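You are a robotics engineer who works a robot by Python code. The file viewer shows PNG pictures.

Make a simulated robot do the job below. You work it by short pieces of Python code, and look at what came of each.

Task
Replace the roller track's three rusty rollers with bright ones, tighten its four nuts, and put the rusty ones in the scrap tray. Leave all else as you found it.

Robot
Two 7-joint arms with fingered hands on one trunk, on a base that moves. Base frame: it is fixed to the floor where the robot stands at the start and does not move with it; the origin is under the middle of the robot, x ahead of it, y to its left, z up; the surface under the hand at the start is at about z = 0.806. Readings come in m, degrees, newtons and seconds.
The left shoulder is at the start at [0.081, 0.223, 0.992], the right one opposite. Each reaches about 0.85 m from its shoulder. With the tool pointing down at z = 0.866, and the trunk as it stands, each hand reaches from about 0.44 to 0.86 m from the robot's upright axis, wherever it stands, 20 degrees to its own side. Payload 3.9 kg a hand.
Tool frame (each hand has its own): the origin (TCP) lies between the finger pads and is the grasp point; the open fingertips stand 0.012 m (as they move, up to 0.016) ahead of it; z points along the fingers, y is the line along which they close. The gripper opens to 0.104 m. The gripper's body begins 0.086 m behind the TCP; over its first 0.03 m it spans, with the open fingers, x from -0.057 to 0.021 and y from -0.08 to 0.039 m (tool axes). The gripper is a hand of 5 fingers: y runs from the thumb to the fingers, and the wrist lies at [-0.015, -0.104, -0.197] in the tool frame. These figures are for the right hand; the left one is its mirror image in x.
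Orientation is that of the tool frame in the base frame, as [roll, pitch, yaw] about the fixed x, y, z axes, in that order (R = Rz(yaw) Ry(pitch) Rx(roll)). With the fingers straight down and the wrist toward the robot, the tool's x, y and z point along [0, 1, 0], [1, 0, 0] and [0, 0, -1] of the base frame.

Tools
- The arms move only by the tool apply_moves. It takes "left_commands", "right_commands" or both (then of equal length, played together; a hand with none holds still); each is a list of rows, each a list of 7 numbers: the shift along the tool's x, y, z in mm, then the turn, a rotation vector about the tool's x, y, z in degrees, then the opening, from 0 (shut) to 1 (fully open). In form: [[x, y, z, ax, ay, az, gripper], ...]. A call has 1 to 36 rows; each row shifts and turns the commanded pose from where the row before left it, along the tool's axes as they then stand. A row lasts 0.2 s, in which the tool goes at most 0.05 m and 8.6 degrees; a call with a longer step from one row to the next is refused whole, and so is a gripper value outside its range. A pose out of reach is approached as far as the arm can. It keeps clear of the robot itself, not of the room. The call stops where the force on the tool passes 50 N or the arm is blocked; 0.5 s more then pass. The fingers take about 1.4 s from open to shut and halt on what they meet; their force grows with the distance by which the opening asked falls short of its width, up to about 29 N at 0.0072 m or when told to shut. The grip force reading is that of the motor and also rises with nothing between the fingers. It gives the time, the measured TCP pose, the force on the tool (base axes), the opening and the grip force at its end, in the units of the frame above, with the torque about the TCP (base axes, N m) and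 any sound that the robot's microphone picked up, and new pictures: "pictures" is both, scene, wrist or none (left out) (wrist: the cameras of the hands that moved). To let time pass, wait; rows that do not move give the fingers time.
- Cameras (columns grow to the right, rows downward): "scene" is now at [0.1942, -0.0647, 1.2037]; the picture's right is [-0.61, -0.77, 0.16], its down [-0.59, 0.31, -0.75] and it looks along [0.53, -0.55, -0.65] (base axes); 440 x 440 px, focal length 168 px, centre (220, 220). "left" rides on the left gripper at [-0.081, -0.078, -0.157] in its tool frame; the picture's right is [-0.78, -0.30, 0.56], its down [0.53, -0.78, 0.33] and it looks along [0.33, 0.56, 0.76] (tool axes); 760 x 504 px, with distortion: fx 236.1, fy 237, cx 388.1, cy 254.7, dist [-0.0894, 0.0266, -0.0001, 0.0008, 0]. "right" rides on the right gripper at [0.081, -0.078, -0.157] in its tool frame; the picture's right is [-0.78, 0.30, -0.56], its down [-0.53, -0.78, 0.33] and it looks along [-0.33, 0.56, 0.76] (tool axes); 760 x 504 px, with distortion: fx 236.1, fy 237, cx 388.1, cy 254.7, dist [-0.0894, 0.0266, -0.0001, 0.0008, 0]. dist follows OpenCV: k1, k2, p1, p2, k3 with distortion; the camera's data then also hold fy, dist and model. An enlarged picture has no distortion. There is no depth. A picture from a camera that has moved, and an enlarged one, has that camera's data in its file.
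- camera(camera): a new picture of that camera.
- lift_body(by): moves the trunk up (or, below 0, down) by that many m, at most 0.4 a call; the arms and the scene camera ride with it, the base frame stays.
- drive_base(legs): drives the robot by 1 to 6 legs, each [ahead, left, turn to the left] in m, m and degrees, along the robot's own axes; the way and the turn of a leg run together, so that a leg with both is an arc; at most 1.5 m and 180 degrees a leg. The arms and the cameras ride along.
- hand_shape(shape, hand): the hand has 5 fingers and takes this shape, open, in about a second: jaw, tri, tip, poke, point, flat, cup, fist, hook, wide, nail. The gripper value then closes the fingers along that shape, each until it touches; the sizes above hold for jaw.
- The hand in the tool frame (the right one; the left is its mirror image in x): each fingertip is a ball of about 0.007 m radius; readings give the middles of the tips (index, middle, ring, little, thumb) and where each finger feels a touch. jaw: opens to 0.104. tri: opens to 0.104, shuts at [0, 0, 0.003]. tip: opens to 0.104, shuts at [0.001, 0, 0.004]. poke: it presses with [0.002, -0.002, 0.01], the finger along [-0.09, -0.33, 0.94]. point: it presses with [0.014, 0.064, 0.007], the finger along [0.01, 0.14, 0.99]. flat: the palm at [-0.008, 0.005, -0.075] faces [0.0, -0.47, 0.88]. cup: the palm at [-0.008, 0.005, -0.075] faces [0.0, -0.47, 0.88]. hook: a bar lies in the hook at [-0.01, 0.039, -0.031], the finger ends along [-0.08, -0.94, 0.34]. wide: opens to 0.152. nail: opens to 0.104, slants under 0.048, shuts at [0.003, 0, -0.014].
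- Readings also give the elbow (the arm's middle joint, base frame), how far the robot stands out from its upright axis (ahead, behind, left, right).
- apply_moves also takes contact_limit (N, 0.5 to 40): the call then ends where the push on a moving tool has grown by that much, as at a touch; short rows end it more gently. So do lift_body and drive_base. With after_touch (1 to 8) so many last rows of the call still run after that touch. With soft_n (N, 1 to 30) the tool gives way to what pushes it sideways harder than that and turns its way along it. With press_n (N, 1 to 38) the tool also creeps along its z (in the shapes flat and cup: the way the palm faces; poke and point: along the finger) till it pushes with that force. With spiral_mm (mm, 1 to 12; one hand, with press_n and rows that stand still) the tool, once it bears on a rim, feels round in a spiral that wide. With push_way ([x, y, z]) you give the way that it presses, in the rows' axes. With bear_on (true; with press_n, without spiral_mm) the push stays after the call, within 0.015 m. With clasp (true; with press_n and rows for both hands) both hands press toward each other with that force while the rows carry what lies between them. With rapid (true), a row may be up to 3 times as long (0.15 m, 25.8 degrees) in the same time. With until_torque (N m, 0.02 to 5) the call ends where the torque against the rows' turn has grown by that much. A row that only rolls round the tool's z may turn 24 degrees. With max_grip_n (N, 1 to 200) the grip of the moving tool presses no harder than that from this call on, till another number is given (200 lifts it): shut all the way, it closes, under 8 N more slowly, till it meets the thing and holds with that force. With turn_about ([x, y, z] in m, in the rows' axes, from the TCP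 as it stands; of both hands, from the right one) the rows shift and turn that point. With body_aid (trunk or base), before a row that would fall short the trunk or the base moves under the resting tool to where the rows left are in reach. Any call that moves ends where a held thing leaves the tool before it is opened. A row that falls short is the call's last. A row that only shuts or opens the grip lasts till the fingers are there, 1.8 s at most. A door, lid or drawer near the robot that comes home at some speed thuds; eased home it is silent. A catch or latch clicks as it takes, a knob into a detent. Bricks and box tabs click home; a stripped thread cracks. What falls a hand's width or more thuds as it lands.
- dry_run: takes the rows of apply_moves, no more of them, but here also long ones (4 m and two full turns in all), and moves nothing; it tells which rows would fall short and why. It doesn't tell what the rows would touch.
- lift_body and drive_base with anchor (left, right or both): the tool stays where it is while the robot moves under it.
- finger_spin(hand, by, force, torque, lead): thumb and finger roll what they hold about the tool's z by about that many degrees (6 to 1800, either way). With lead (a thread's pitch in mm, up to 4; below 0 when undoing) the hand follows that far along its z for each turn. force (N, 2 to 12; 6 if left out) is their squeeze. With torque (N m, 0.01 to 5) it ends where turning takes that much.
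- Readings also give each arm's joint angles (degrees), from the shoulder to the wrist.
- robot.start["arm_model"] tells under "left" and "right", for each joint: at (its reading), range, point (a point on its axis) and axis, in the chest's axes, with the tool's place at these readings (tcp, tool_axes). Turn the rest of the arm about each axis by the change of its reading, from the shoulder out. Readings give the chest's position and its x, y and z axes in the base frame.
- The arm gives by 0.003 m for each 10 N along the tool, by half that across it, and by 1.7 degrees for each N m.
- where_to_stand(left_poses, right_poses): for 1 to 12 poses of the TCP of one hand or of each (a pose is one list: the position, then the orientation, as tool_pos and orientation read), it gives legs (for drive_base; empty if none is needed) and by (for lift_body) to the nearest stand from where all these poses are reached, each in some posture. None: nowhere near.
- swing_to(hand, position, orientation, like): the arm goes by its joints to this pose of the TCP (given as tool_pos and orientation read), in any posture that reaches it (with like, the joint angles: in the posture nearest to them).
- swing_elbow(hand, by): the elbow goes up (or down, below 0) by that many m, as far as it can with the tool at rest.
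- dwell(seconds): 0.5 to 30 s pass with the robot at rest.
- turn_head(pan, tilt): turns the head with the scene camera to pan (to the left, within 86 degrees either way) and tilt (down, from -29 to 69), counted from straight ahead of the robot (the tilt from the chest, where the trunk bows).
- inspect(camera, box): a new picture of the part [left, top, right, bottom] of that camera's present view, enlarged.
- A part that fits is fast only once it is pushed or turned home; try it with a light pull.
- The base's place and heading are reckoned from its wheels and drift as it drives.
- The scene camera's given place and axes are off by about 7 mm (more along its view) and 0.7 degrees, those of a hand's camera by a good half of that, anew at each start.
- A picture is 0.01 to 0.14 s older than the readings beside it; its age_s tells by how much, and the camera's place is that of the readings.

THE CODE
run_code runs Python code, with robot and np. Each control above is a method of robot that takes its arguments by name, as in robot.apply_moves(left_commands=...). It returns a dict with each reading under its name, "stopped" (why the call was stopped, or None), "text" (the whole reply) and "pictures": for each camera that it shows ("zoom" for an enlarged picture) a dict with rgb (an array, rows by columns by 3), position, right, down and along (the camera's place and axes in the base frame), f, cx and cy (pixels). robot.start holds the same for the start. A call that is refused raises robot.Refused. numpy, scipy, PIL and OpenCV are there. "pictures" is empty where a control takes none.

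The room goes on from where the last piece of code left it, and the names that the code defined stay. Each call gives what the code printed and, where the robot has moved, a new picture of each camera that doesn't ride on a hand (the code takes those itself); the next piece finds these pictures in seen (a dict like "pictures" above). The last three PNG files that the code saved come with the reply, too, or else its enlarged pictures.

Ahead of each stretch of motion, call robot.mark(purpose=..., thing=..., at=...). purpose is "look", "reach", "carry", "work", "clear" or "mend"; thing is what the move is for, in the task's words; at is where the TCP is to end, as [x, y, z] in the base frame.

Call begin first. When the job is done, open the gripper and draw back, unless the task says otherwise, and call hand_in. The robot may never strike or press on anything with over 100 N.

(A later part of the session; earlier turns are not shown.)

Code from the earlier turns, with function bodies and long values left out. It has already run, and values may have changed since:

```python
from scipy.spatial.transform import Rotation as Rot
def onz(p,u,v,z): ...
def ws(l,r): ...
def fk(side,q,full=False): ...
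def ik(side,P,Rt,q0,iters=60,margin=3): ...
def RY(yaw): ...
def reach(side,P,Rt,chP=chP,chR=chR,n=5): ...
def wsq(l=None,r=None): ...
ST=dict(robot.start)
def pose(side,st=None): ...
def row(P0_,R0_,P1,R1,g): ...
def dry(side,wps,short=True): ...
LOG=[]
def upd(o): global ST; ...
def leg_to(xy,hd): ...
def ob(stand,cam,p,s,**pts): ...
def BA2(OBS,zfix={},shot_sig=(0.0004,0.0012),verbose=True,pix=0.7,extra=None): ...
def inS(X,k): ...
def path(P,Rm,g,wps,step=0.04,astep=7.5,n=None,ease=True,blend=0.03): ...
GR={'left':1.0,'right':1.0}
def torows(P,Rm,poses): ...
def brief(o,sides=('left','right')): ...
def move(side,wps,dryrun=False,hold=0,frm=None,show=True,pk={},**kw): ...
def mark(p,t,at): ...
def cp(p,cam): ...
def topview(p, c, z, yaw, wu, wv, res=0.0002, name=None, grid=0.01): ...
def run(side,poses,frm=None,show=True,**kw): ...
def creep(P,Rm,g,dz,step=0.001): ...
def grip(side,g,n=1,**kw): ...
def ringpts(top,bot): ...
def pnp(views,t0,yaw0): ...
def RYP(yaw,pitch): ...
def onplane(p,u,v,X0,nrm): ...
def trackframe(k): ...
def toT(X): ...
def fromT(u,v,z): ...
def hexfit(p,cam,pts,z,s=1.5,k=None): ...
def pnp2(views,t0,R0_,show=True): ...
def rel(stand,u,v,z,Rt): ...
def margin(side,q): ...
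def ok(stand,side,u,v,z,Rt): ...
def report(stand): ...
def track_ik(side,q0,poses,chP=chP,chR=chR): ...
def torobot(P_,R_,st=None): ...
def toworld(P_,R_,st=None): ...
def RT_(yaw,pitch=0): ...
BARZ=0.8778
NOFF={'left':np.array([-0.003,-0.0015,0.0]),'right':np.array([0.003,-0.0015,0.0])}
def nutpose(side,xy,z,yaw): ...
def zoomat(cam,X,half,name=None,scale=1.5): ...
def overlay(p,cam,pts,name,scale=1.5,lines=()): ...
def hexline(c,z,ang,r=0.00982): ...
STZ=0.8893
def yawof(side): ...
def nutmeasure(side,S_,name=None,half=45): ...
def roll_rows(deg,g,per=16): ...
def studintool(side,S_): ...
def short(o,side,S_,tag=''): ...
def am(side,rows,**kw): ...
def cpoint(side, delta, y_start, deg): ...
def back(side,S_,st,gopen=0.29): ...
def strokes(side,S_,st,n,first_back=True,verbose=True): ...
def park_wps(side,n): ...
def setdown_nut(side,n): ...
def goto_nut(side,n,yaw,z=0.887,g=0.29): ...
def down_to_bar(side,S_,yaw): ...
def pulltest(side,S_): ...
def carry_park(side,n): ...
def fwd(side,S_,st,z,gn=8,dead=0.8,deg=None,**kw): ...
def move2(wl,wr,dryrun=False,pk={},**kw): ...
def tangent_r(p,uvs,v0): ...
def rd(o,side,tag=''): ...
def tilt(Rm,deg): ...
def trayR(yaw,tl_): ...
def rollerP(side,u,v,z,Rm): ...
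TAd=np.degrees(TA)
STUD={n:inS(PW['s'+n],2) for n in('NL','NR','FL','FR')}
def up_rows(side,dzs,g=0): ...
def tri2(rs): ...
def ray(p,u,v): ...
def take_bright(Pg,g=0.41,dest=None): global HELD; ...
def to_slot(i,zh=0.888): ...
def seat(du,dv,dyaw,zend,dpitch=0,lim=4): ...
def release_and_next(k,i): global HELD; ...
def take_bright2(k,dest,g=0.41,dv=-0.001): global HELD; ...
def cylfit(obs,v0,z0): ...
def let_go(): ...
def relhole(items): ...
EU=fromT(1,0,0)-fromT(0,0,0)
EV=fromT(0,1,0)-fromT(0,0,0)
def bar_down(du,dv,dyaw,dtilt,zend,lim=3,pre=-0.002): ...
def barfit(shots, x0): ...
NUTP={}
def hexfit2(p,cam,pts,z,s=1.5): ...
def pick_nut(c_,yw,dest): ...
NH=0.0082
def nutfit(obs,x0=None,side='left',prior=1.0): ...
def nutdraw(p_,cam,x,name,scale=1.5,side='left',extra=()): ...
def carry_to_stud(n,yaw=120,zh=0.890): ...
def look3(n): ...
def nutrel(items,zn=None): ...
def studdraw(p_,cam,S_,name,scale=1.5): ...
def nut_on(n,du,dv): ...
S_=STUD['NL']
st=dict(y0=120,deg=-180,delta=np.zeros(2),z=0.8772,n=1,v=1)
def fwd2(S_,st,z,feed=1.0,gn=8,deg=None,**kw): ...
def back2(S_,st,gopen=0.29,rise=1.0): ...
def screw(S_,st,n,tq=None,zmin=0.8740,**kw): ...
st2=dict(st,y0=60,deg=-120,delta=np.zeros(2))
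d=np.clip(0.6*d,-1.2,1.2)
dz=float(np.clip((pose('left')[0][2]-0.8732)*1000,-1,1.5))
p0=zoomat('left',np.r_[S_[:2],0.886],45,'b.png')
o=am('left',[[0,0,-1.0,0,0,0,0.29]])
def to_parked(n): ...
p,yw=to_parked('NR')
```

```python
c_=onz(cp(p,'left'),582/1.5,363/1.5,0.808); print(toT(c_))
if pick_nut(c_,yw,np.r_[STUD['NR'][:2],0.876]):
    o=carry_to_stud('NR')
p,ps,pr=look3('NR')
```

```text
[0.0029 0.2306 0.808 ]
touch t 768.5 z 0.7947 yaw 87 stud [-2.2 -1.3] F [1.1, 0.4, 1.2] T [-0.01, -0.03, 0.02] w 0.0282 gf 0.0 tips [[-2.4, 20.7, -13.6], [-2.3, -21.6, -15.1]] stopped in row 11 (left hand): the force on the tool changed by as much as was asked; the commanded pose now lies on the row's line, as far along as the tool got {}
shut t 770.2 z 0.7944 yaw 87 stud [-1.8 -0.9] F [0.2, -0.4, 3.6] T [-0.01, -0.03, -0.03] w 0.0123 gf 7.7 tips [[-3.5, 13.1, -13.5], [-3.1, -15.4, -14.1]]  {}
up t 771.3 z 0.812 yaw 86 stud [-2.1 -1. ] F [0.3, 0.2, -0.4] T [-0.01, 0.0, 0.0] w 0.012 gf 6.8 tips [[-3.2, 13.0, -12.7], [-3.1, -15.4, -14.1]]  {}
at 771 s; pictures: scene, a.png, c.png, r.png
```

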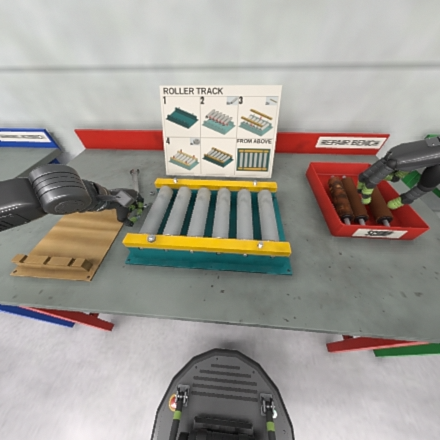

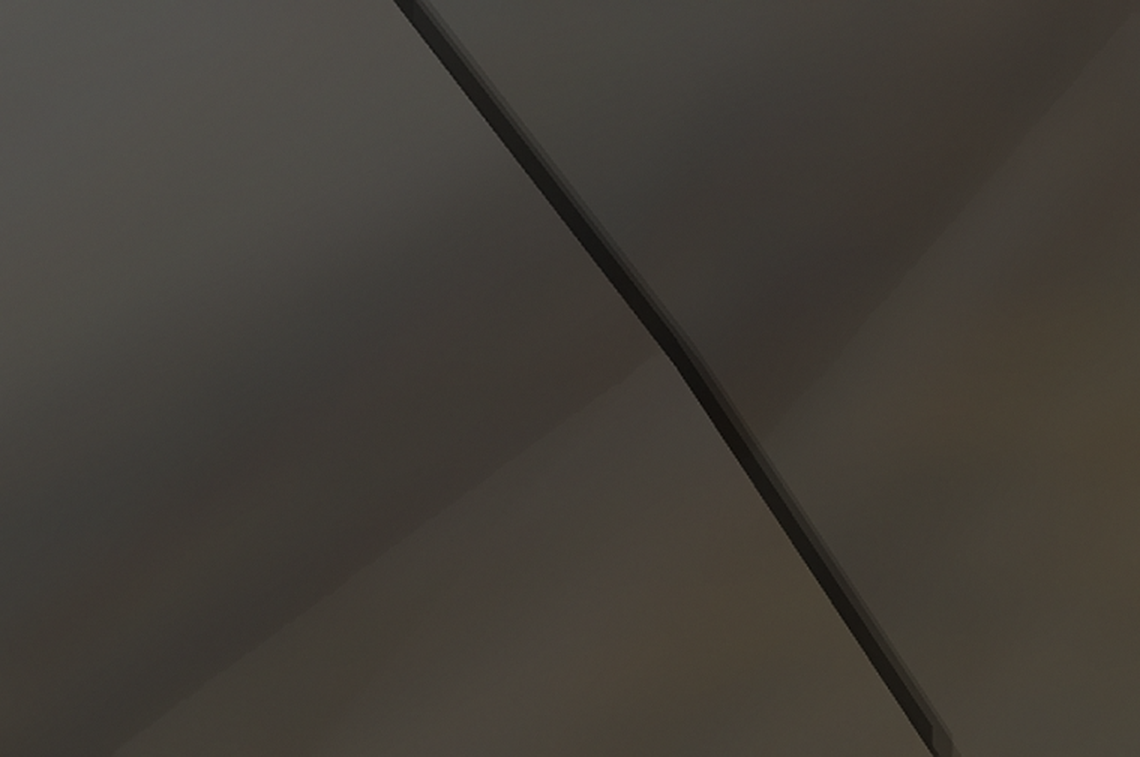

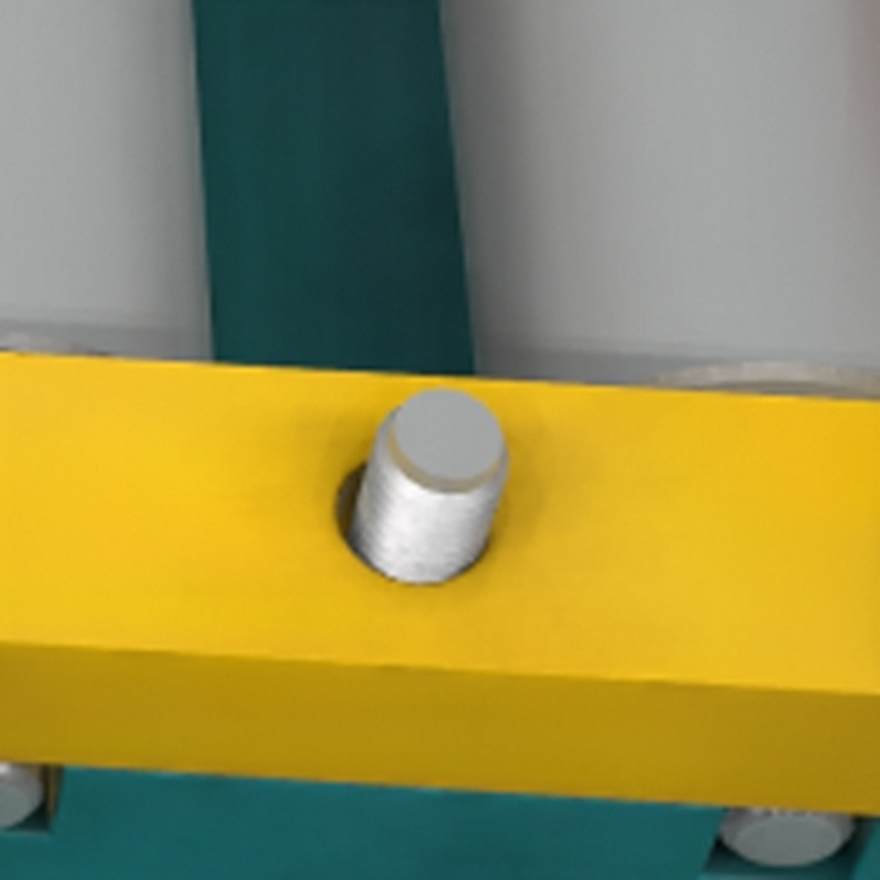

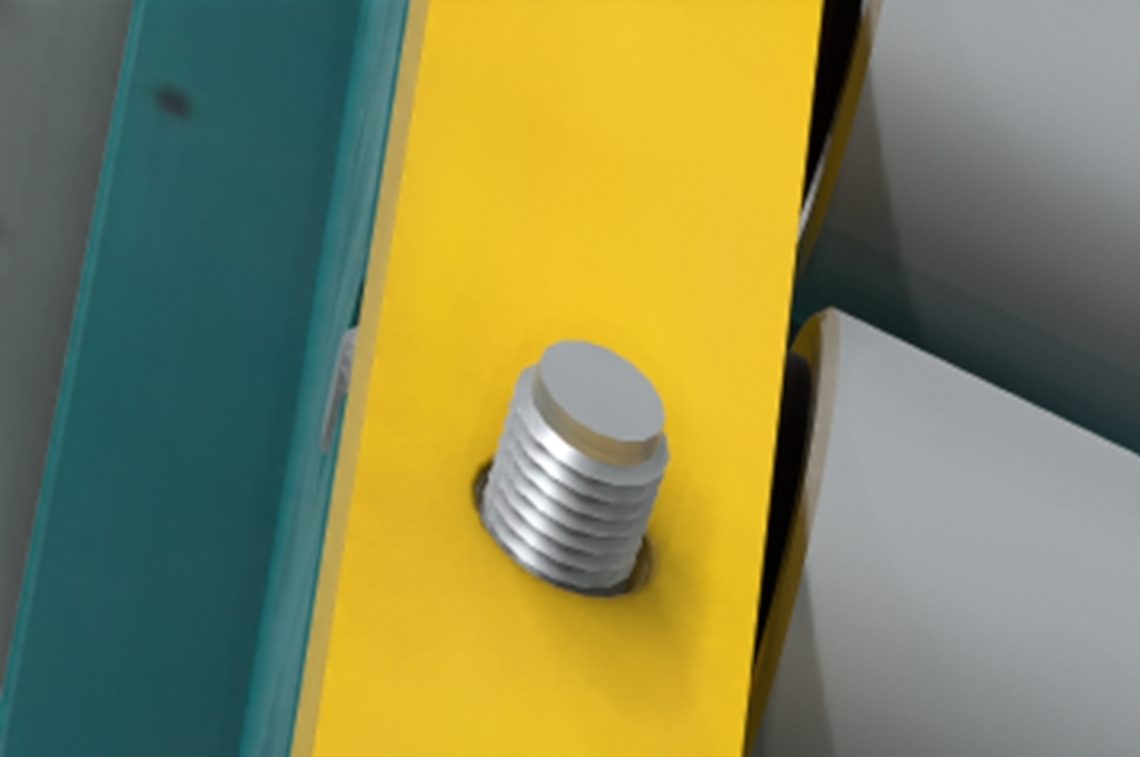

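```python
P,Rm=pose('left'); ph=zoomat('left',P+Rm@[-0.003,0,-0.013],45,'b.png')
def held_ok():
    tp=np.array(ST['left_fingertips']); return 0.025<tp[0][1]-tp[4][1]<0.032 and ST['left_grip_force']>4
if held_ok():
    o=carry_to_stud('NR'); X=np.r_[STUD['NR'][:2],0.892]
    p=zoomat('left',X,45,'a.png'); pr=zoomat('right',X,25,'r.png')
```

```text
hover t 776.9 z 0.8912 yaw 120 stud [-1.5 -3. ] F [-0.5, -0.5, -0.4] T [0.02, -0.01, -0.01] w 0.0121 gf 7.1 tips [[-2.9, 12.7, -13.8], [-3.1, -15.4, -14.1]]  {}
at 777 s; pictures: scene, b.png, a.png, r.png
```

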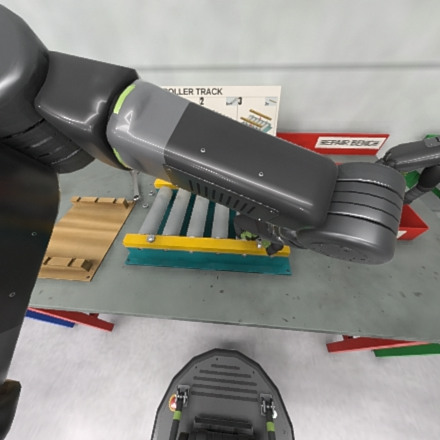

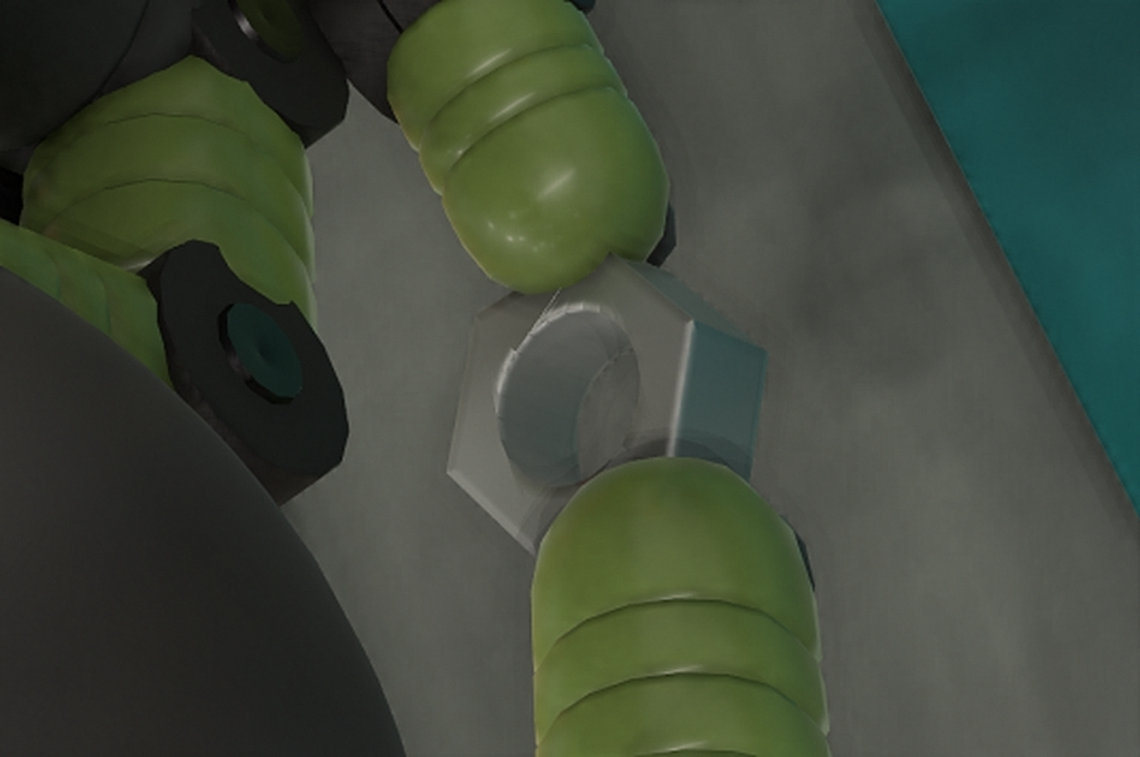

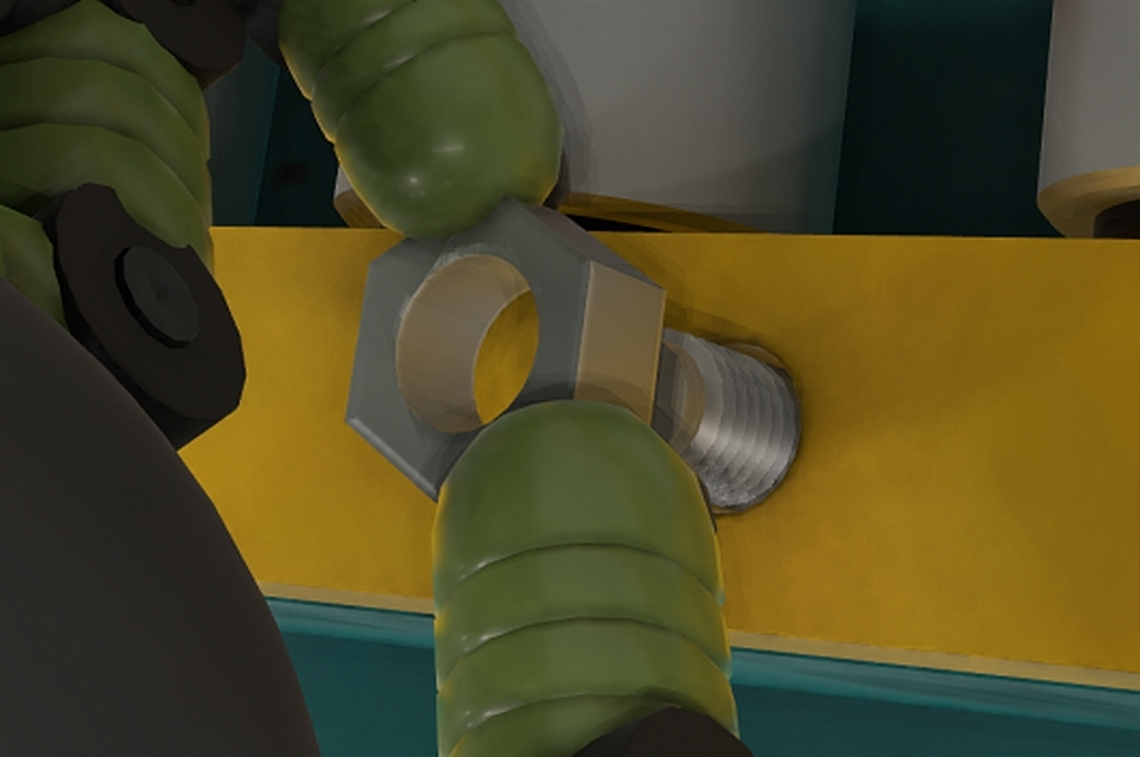

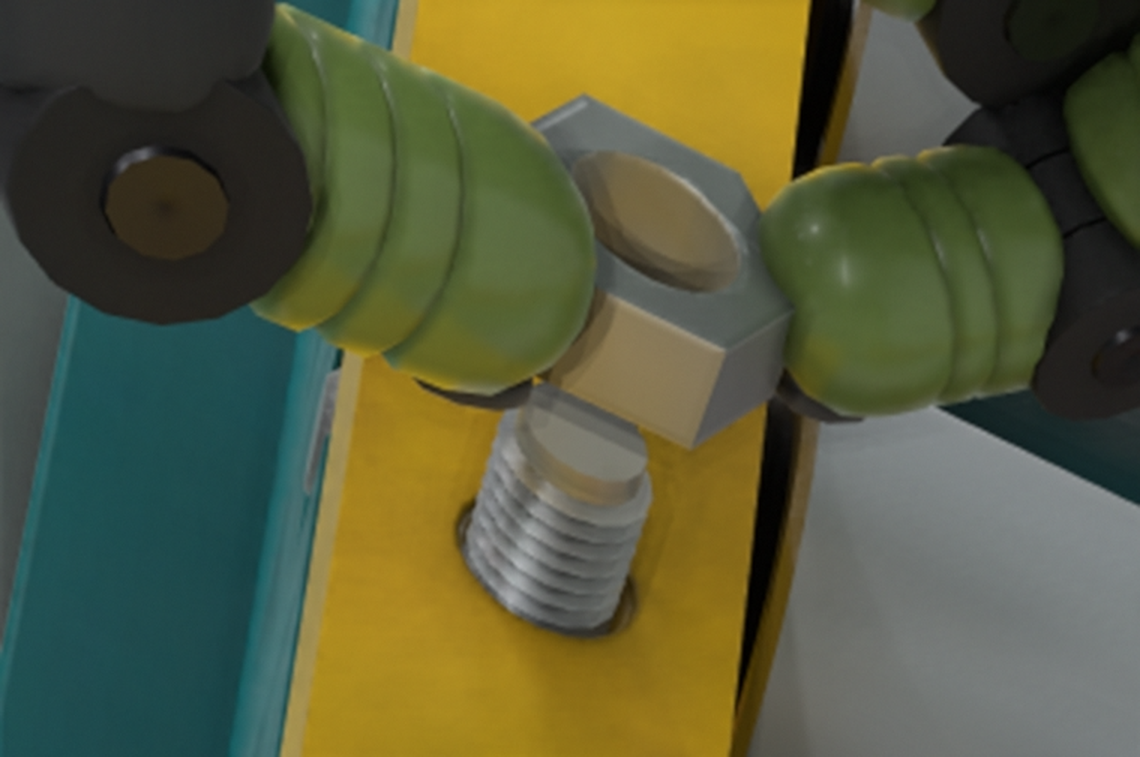

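```python
x=nutrel([(p,'left',1.5,(733,431),BARZ,(468,343)),(pr,'right',1.5,(584,430),STZ,(657,221))])
if np.abs(x).max()<4:
    o=nut_on('NR',-x[0],-x[1]); X=np.r_[STUD['NR'][:2],0.888]
    p=zoomat('left',X,45,'a.png'); pr=zoomat('right',X,25,'r.png')
```

```text
left stud [-0.1109 -0.1275  0.8778] nut-stud [0.46 1.7 ] per mm z [-0.17 -0.76]
   right stud [-0.1092 -0.1243  0.8893] nut-stud [0.6  1.09] per mm z [-0.14 -1.31]
  du,dv,dz [ 0.61  1.96 -0.5 ]
left over [-1.77  0.93] 0.8843
on t 779.2 z 0.8832 yaw 120 stud [ 0.8 -1.3] F [-0.4, 0.0, -0.5] T [0.01, -0.03, 0.02] w 0.0121 gf 7.9 tips [[-3.4, 11.6, -13.9], [-2.3, -14.0, -14.6]] stopped in row 4 (left hand): the force on the tool changed by as much as was asked; the commanded pose now lies on the row's line, as far along as the tool got {}
left over [ 0.3  -0.91]
at 779 s; pictures: scene, a.png, r.png
```

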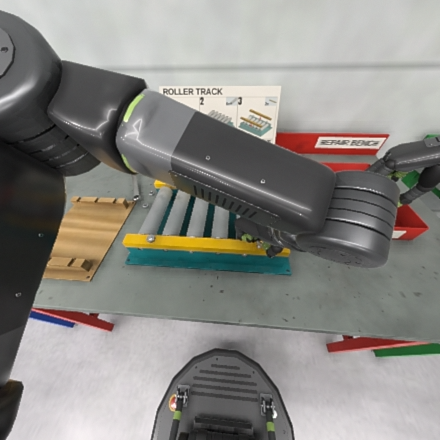

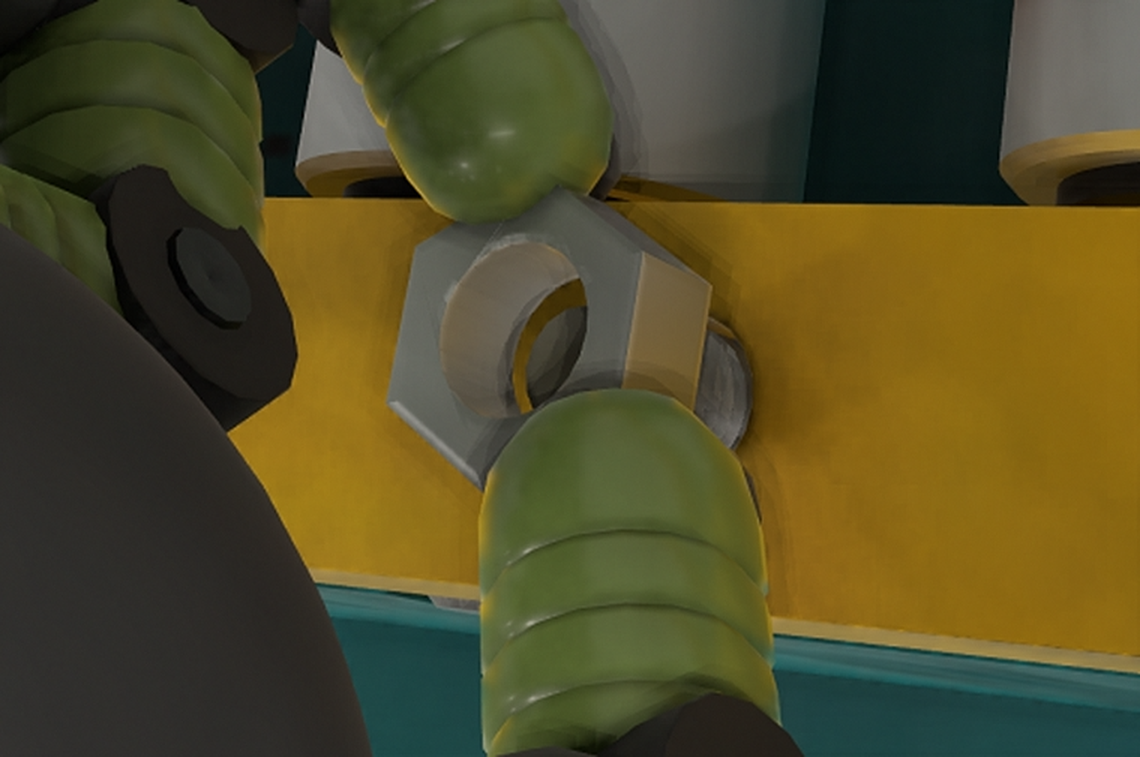

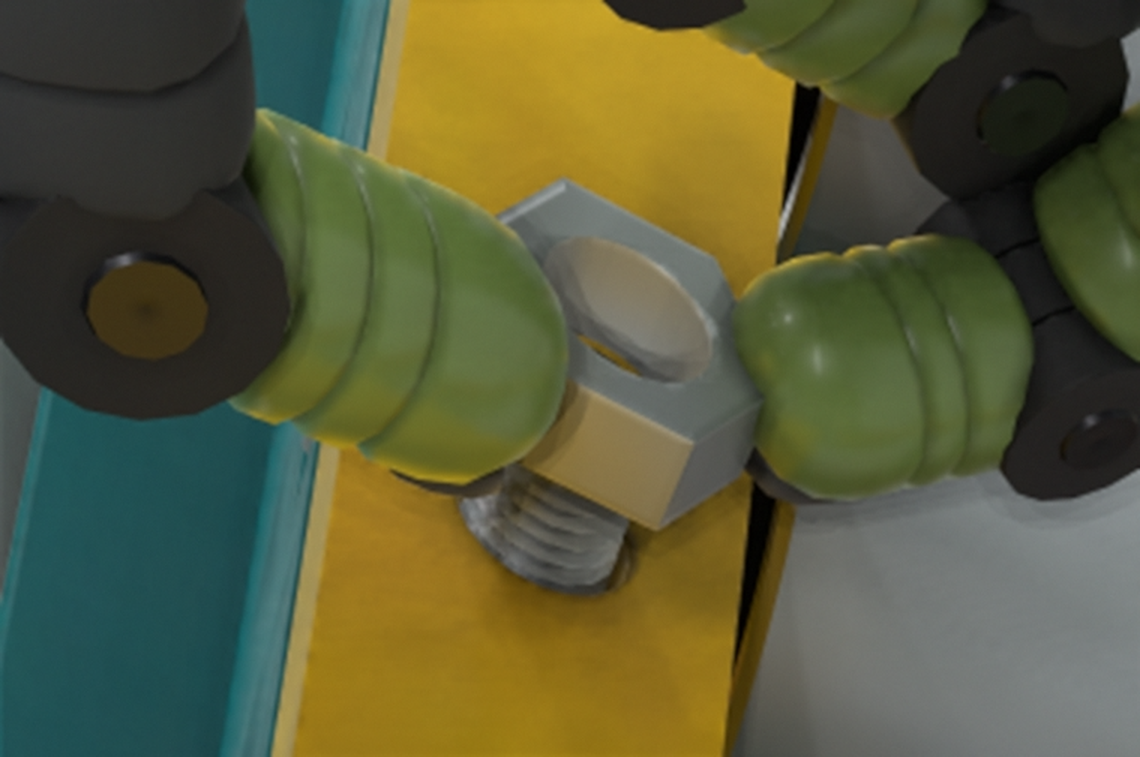

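```python
def nutstud(p,pr,lp,rp,lref,rref):
    x,r=nutfit([(p,'left',1.5,lp),(pr,'right',1.5,rp)]); P,Rm=pose('left'); Rn_=Rot.from_rotvec(np.radians(x[3:6])).as_matrix()
    bot=P+Rm@(x[:3]/1000+Rn_@[0,0,NH]); ax=-(Rm@Rn_[:,2]); print('fit',x.round(2),round(r,2),'bottom',toT(bot).round(4),'axis lean deg (u,v)',np.degrees((toT(fromT(0,0,0)+ax))[:2]).round(1))
    for p_,cam,ref,off in((p,'left',lref,0),(pr,'right',rref,x[6:9]/1000)):
        if ref is None: continue
        c=cp(p_,cam); B=onz(c,ref[0]/1.5,ref[1]/1.5,ref[2]); print('  ',cam,'nut bottom - stud',((toT(bot+off)-toT(B))*1000).round(2))
    return x
x=nutstud(p,pr,[(0,1,(388,403)),(1,1,(413,247)),(3,1,(641,252)),(3,0,(711,288)),('c',1,(514,330))],[(0,1,(566,179)),(1,1,(713,256)),(2,1,(762,402)),(3,1,(694,443)),(4,1,(576,380)),(3,0,(657,531)),(4,0,(524,467)),(2,0,(745,468)),('c',1,(628,310))],(683,399,BARZ),(547,536,BARZ))
ring=lambda S_,r,z:[[S_[0]+r*np.cos(t),S_[1]+r*np.sin(t),z] for t in np.linspace(0,6.3,31)]
B=onz(cp(p,'left'),683/1.5,399/1.5,BARZ); nutdraw(p,'left',x,'a.png',extra=[ring(B,0.0042,STZ),ring(B,0.005,BARZ)])
B=onz(cp(pr,'right'),547/1.5,536/1.5,BARZ); nutdraw(pr,'right',x,'r.png',extra=[ring(B,0.0042,STZ),ring(B,0.005,BARZ)])
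```

```text
fit [ -0.63  -0.67 -12.79   3.26   5.7   -3.01   2.42   5.19  -3.91] 3.02 bottom [-0.1095 -0.1241  0.8878] axis lean deg (u,v) [ 5.9 -3.1]
   left nut bottom - stud [ 0.37  1.11 10.04]
   right nut bottom - stud [1.02 6.86 6.13]
at 779 s; pictures: a.png, r.png
```

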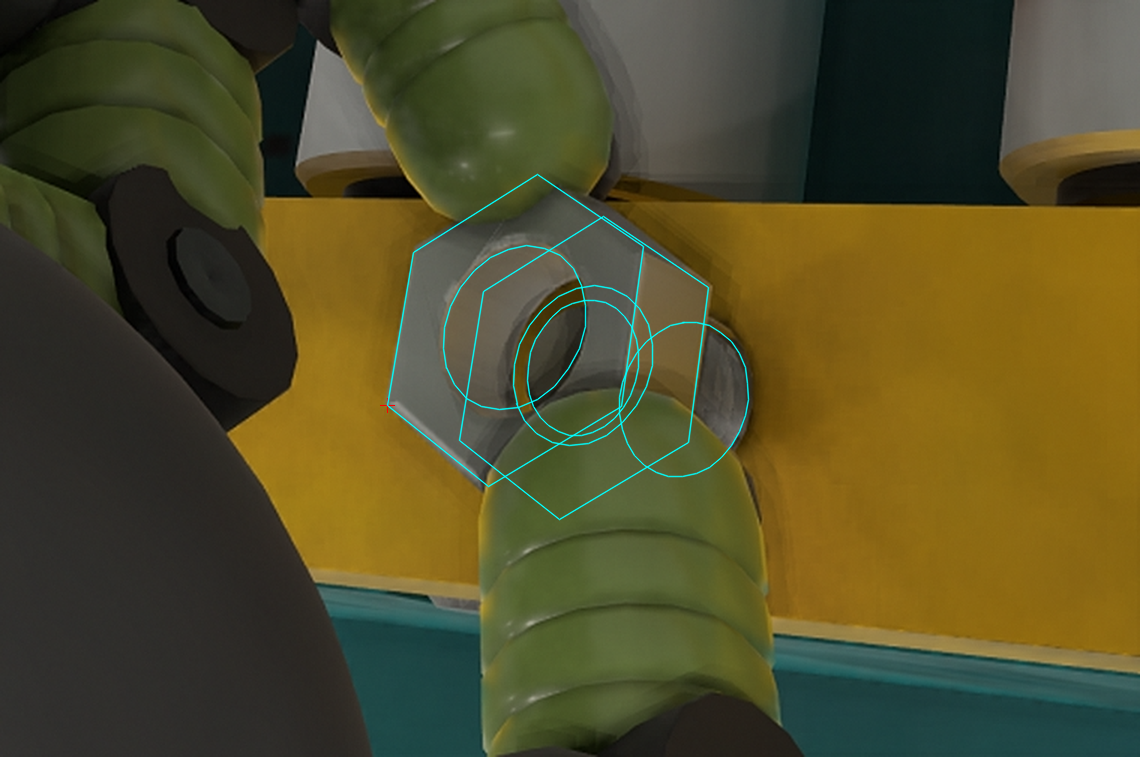

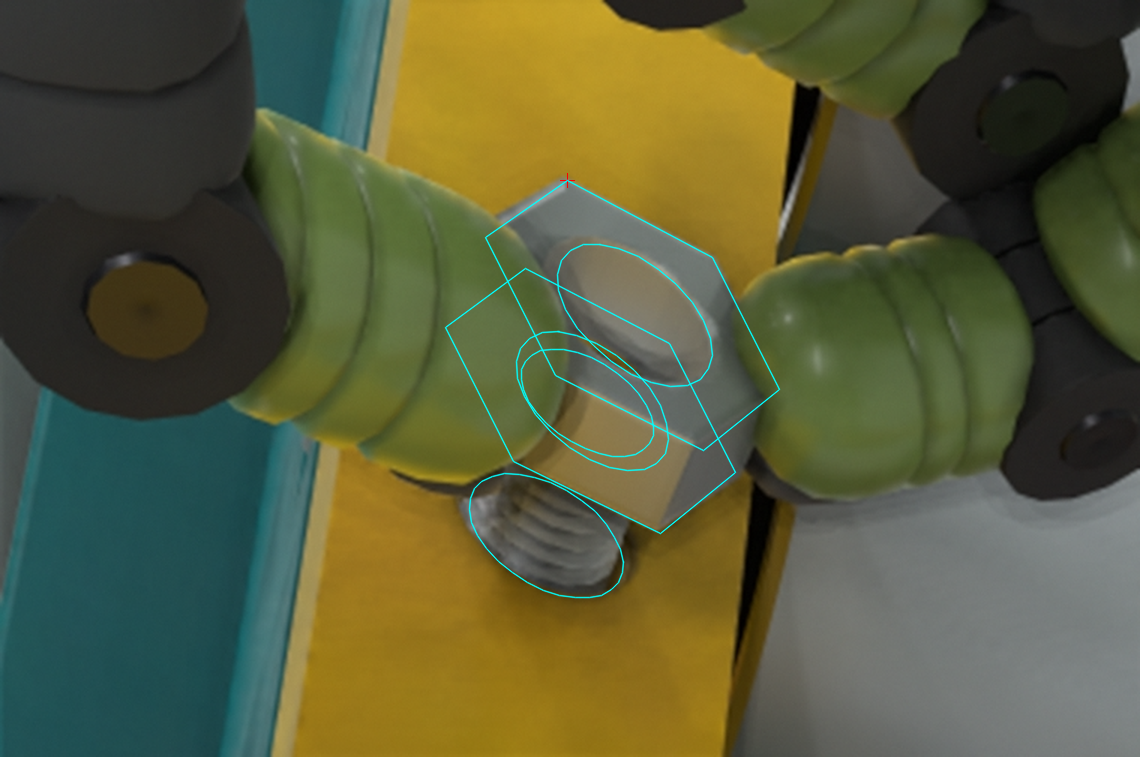

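```python
P,Rm=pose('left'); A=P-EU*0.0003
o=run('left',creep(A,Rm,0,0.8725-P[2],0.0012),contact_limit=2.5,show=False); short(o,'left',STUD['NR'],'on')
p=zoomat('left',X,45,'a.png'); pr=zoomat('right',X,25,'r.png')
```

```text
on t 781.1 z 0.8767 yaw 120 stud [1.  0.1] F [0.7, 0.1, 0.2] T [-0.04, -0.03, -0.02] w 0.0121 gf 7.1 tips [[-3.4, 11.6, -13.9], [-2.2, -16.0, -14.1]] stopped in row 7 (left hand): the force on the tool changed by as much as was asked; the commanded pose now lies on the row's line, as far along as the tool got {}
at 781 s; pictures: scene, a.png, r.png
```

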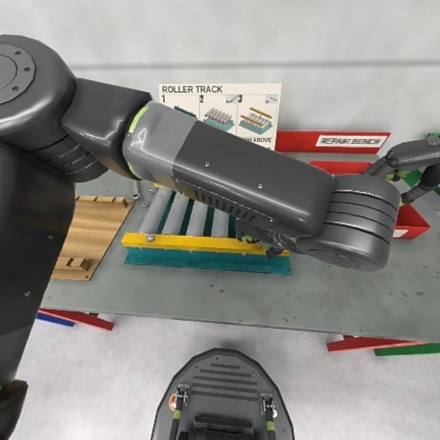

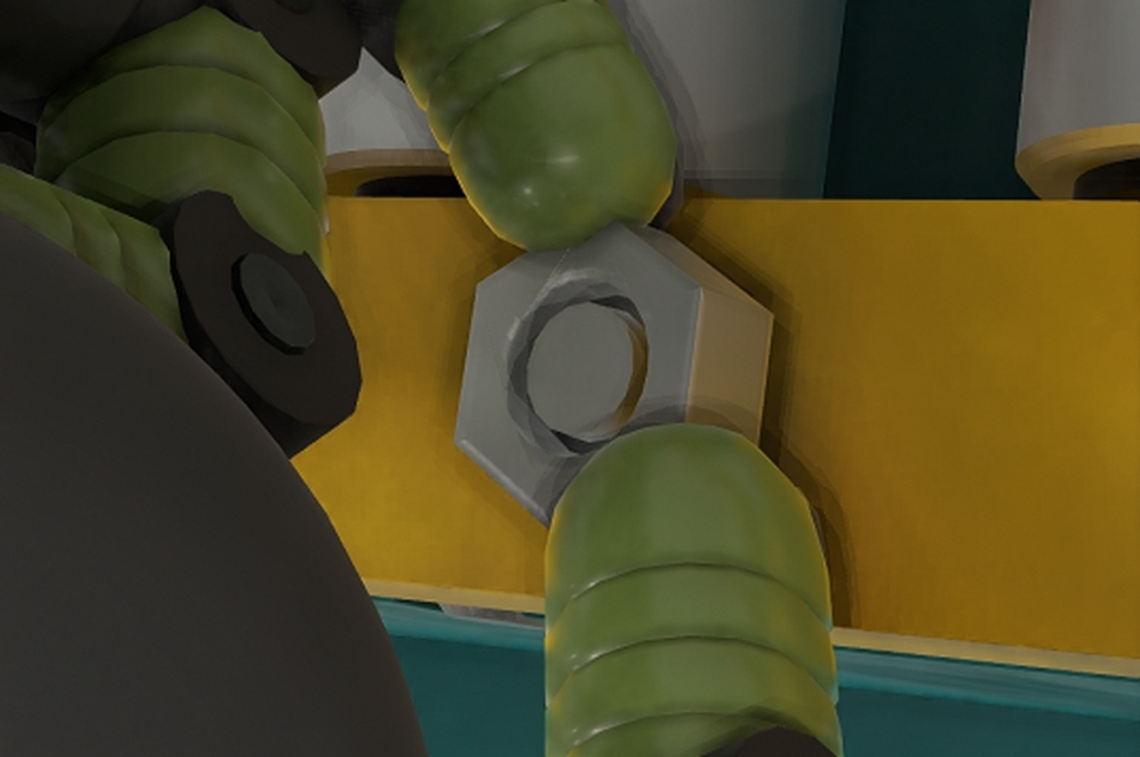

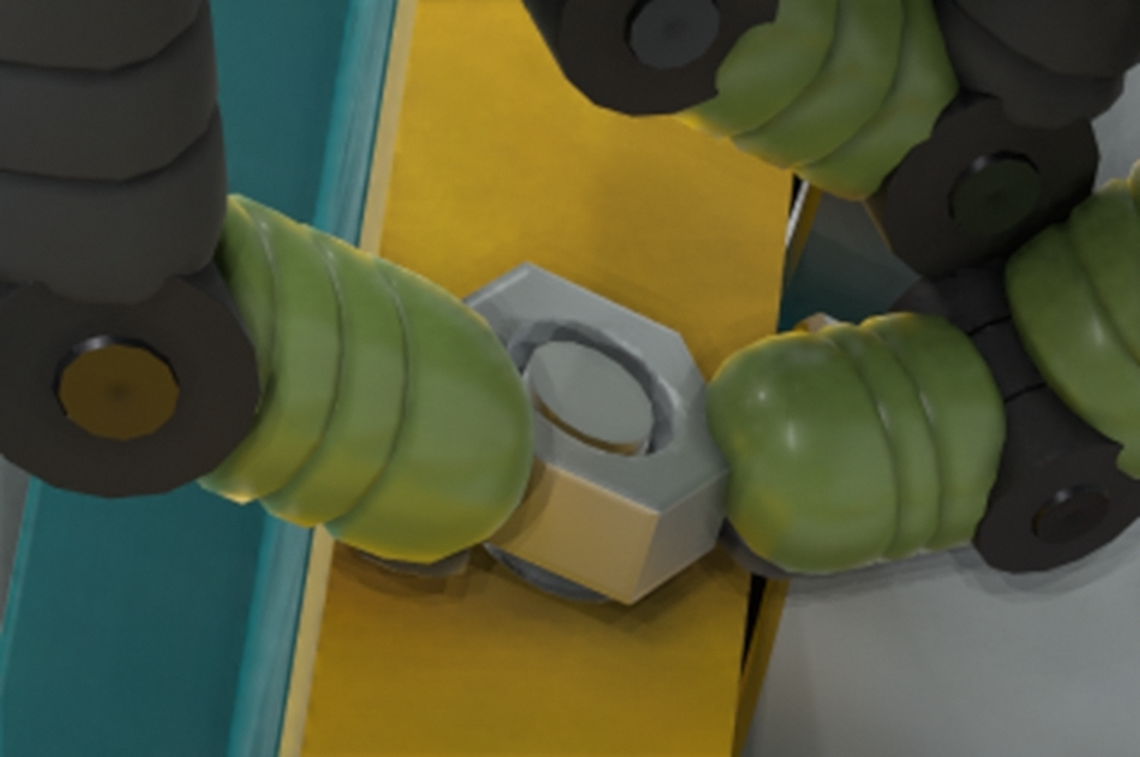

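```python
for n in STUD:
    rows_={}
    for l in LOG:
        if l.get('left_shape')!='nail': continue
        P=np.array(l['left_tool_pos']); 
        if np.linalg.norm(P[:2]-STUD[n][:2])>0.012 or P[2]>0.8795 or l['left_grip_force']<4: continue
        Rm=Rot.from_euler('xyz',l['left_orientation'],degrees=True).as_matrix(); tp=np.array(l['left_fingertips']); m=(tp[0]+tp[4])/2
        y=int(round(((l['left_orientation'][2]-TAd+90)%360-90)/30)*30)
        F=np.array(l['left_contact_force']); rows_.setdefault(y,[]).append(np.r_[(toT(P+Rm@m)-toT(np.r_[STUD[n][:2],0]))[:2]*1000,toT(fromT(0,0,0)+F)[:2],P[2]*1000])
    print(n,toT(np.r_[STUD[n][:2],0]).round(4))
    for y in sorted(rows_): a=np.array(rows_[y]); print('   yaw',y,len(a),'off',a[:,:2].mean(0).round(1),'sd',a[:,:2].std(0).round(1),'F',a[:,2:4].mean(0).round(1),'z',a[:,4].min().round(1),a[:,4].max().round(1))
```

```text
NL [-0.1098  0.1238  0.    ]
   yaw -60 7 off [-0.5  1.3] sd [2.2 1.8] F [-1.3  2. ] z 872.5 877.6
   yaw 60 1 off [-0.8  0.1] sd [0. 0.] F [2.5 1.8] z 873.5 873.5
   yaw 90 6 off [-0.6  0.7] sd [0.4 0.7] F [-0.2  1.7] z 872.8 876.9
   yaw 120 4 off [-0.8  0.4] sd [1.2 0.5] F [0.3 1.2] z 873.7 877.9
NR [-0.11   -0.1236  0.    ]
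   yaw 0 3 off [ 1.6 -0.8] sd [0.2 0.2] F [-0.1  3.3] z 872.7 873.0
   yaw 30 1 off [ 1.5 -0.5] sd [0. 0.] F [0.2 4.2] z 872.8 872.8
   yaw 120 8 off [-0.8 -0.2] sd [0.7 1.9] F [-1.3  1.7] z 873.0 876.7
FL [0.1096 0.1236 0.    ]
   yaw 120 11 off [0.1 0.3] sd [0.8 0.8] F [-0. -0.] z 872.1 877.6
FR [ 0.1102 -0.1237  0.    ]
   yaw 120 11 off [-1.2 -0. ] sd [1.5 1.3] F [0.1 0.5] z 871.6 877.9
at 781 s; pictures: none, as the robot has not moved
```

```python
S_=STUD['NR']; rows=roll_rows(-180,0.0,per=14)
t_=robot.dry_run(left_commands=rows)['text']; print(t_[:120])
st=dict(y0=120,deg=-180,delta=(EV*0.0025)[:2],z=0.8765,n=1,v=1,bias=np.array([2.5,0.8]))
if t_.startswith('every'):
    mark('work','nut',np.r_[S_[:2],0.872])
    c=cpoint('left',st['delta'],120,-180)+[0.0007,-0.0003,0]
    o=am('left',rows,turn_about=[float(v) for v in c],press_n=2,max_grip_n=8); short(o,'left',S_,'first')
    p=zoomat('left',X,45,'a.png'); pr=zoomat('right',X,25,'r.png')
```

```text
every row is in reach
left fingertips at the last pose, as now bent (base frame): [[0.345, -0.679, 0.89], [0.362, -0.684
first t 784.3 z 0.8744 yaw -60 stud [-3.6 -0.9] F [-7.3, 0.9, 1.3] T [-0.05, -0.04, 0.02] w 0.0132 gf 8.0 tips [[-2.7, 12.9, -13.5], [-3.2, -14.6, -15.5]]  {}
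at 784 s; pictures: scene, a.png, r.png
```

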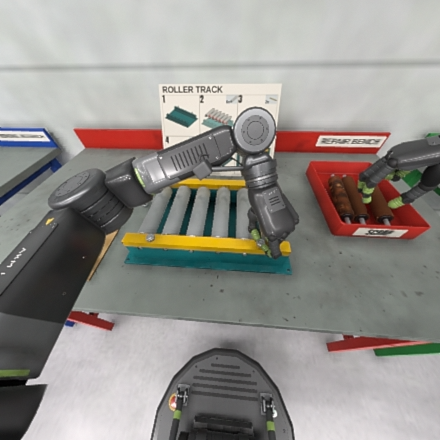

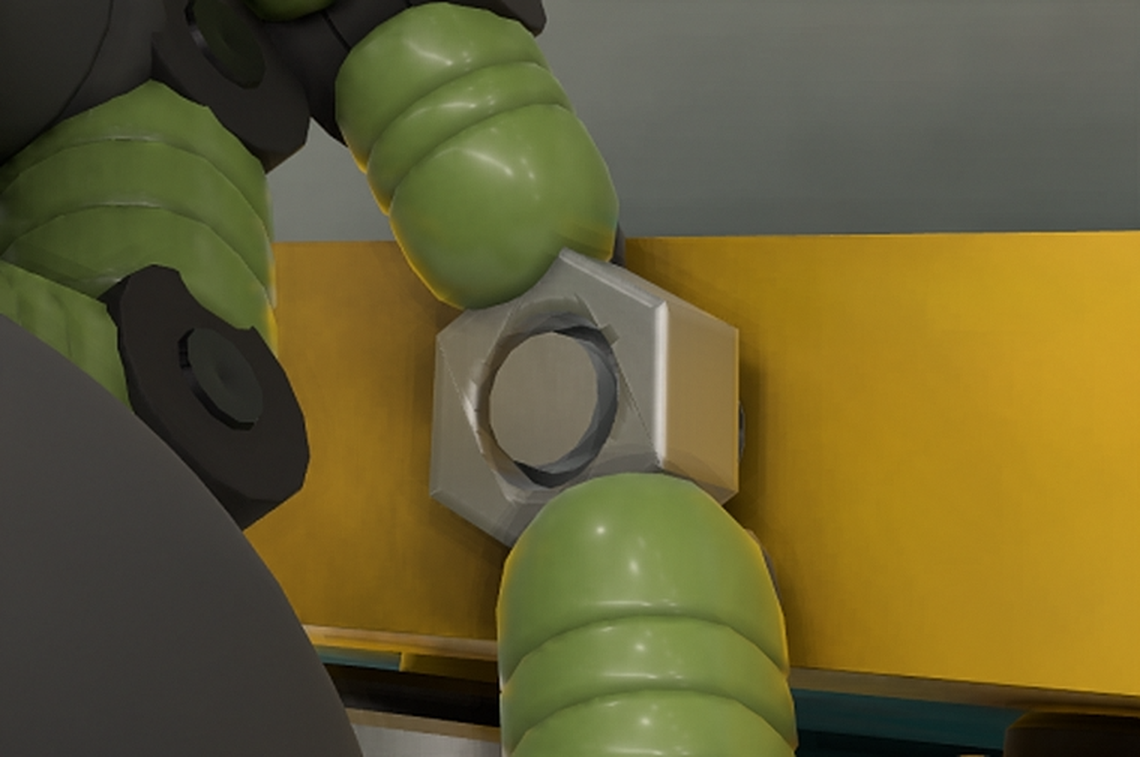

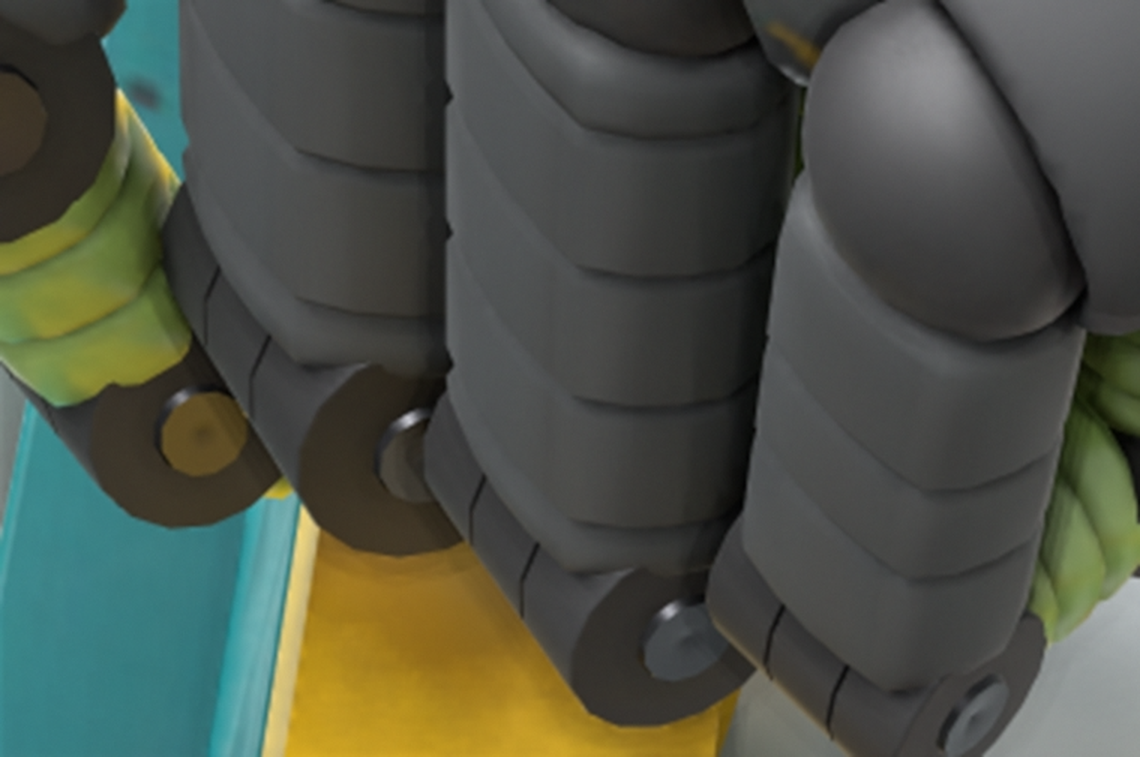

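```python
st['pend']=np.array([-0.0009,0.0001]); st['z']=0.8758
o=screw(S_,st,3,zmin=0.8735)
if not o['stopped']: o=screw(S_,st,2,tq=0.12,zmin=0.8735,gn=11)
p=zoomat('left',X,45,'a.png'); pr=zoomat('right',X,25,'r.png')
```

```text
back t 788.2 z 0.8757 yaw 120 stud [1.2 1.3] F [-0.1, -0.1, -0.8] T [0.03, -0.02, -0.01] w 0.0298 gf 0.0 tips [[-1.5, 21.7, -13.8], [-1.5, -23.4, -15.1]]  {}
turn2 t 792.5 z 0.873 yaw -60 stud [-3.2 -0.7] F [-5.5, 0.3, 0.6] T [-0.01, 0.0, 0.01] w 0.0119 gf 8.1 tips [[-3.1, 13.0, -14.2], [-3.2, -14.8, -14.8]]  {}
 back t 796.9 z 0.8754 yaw 120 stud [-0.1 -0.2] F [-1.2, 0.3, 0.8] T [0.02, -0.02, 0.04] w 0.0304 gf 0.1 tips [[-1.9, 22.2, -13.5], [-1.7, -22.9, -15.5]]  {}
turn3 t 801.5 z 0.873 yaw -60 stud [-2.7  0.8] F [-2.3, 0.6, 1.9] T [0.02, -0.02, 0.04] w 0.0132 gf 8.0 tips [[-3.6, 12.9, -14.4], [-3.6, -14.6, -15.1]]  {}
 back t 805.1 z 0.8737 yaw 120 stud [-1.3 -2.9] F [0.0, -0.1, -0.3] T [-0.02, -0.01, -0.02] w 0.0311 gf 0.0 tips [[-1.6, 22.8, -14.1], [-2.1, -22.7, -14.8]]  {}
turn4 t 809.5 z 0.8734 yaw -60 stud [-2.5 -1.2] F [0.6, 2.9, -0.2] T [-0.05, -0.03, 0.0] w 0.0114 gf 8.1 tips [[-2.8, 12.7, -13.5], [-3.0, -15.3, -15.1]]  {}
 back t 813.3 z 0.8722 yaw 120 stud [-1.1  1. ] F [-0.5, 0.0, 0.0] T [0.01, -0.01, 0.01] w 0.0299 gf 0.1 tips [[-1.8, 22.4, -13.7], [-1.5, -23.8, -15.2]]  {}
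turn5 t 817.6 z 0.873 yaw -60 stud [-3.1 -1.2] F [-0.2, -0.1, 1.3] T [0.0, 0.01, 0.0] w 0.012 gf 10.9 tips [[-3.0, 12.8, -13.6], [-4.0, -15.1, -15.3]]  {}
 back t 821.4 z 0.8758 yaw 120 stud [-0.6 -0.3] F [0.2, -0.1, -0.3] T [0.02, 0.0, -0.02] w 0.0299 gf 0.1 tips [[-2.1, 21.9, -12.9], [-2.1, -22.7, -14.8]]  {}
turn6 t 825.7 z 0.8716 yaw -60 stud [-2.2 -0.1] F [0.0, 2.3, 2.2] T [-0.02, 0.0, 0.03] w 0.012 gf 11.4 tips [[-3.1, 12.9, -13.2], [-4.1, -14.7, -14.7]]  {}
at 826 s; pictures: scene, a.png, r.png
```

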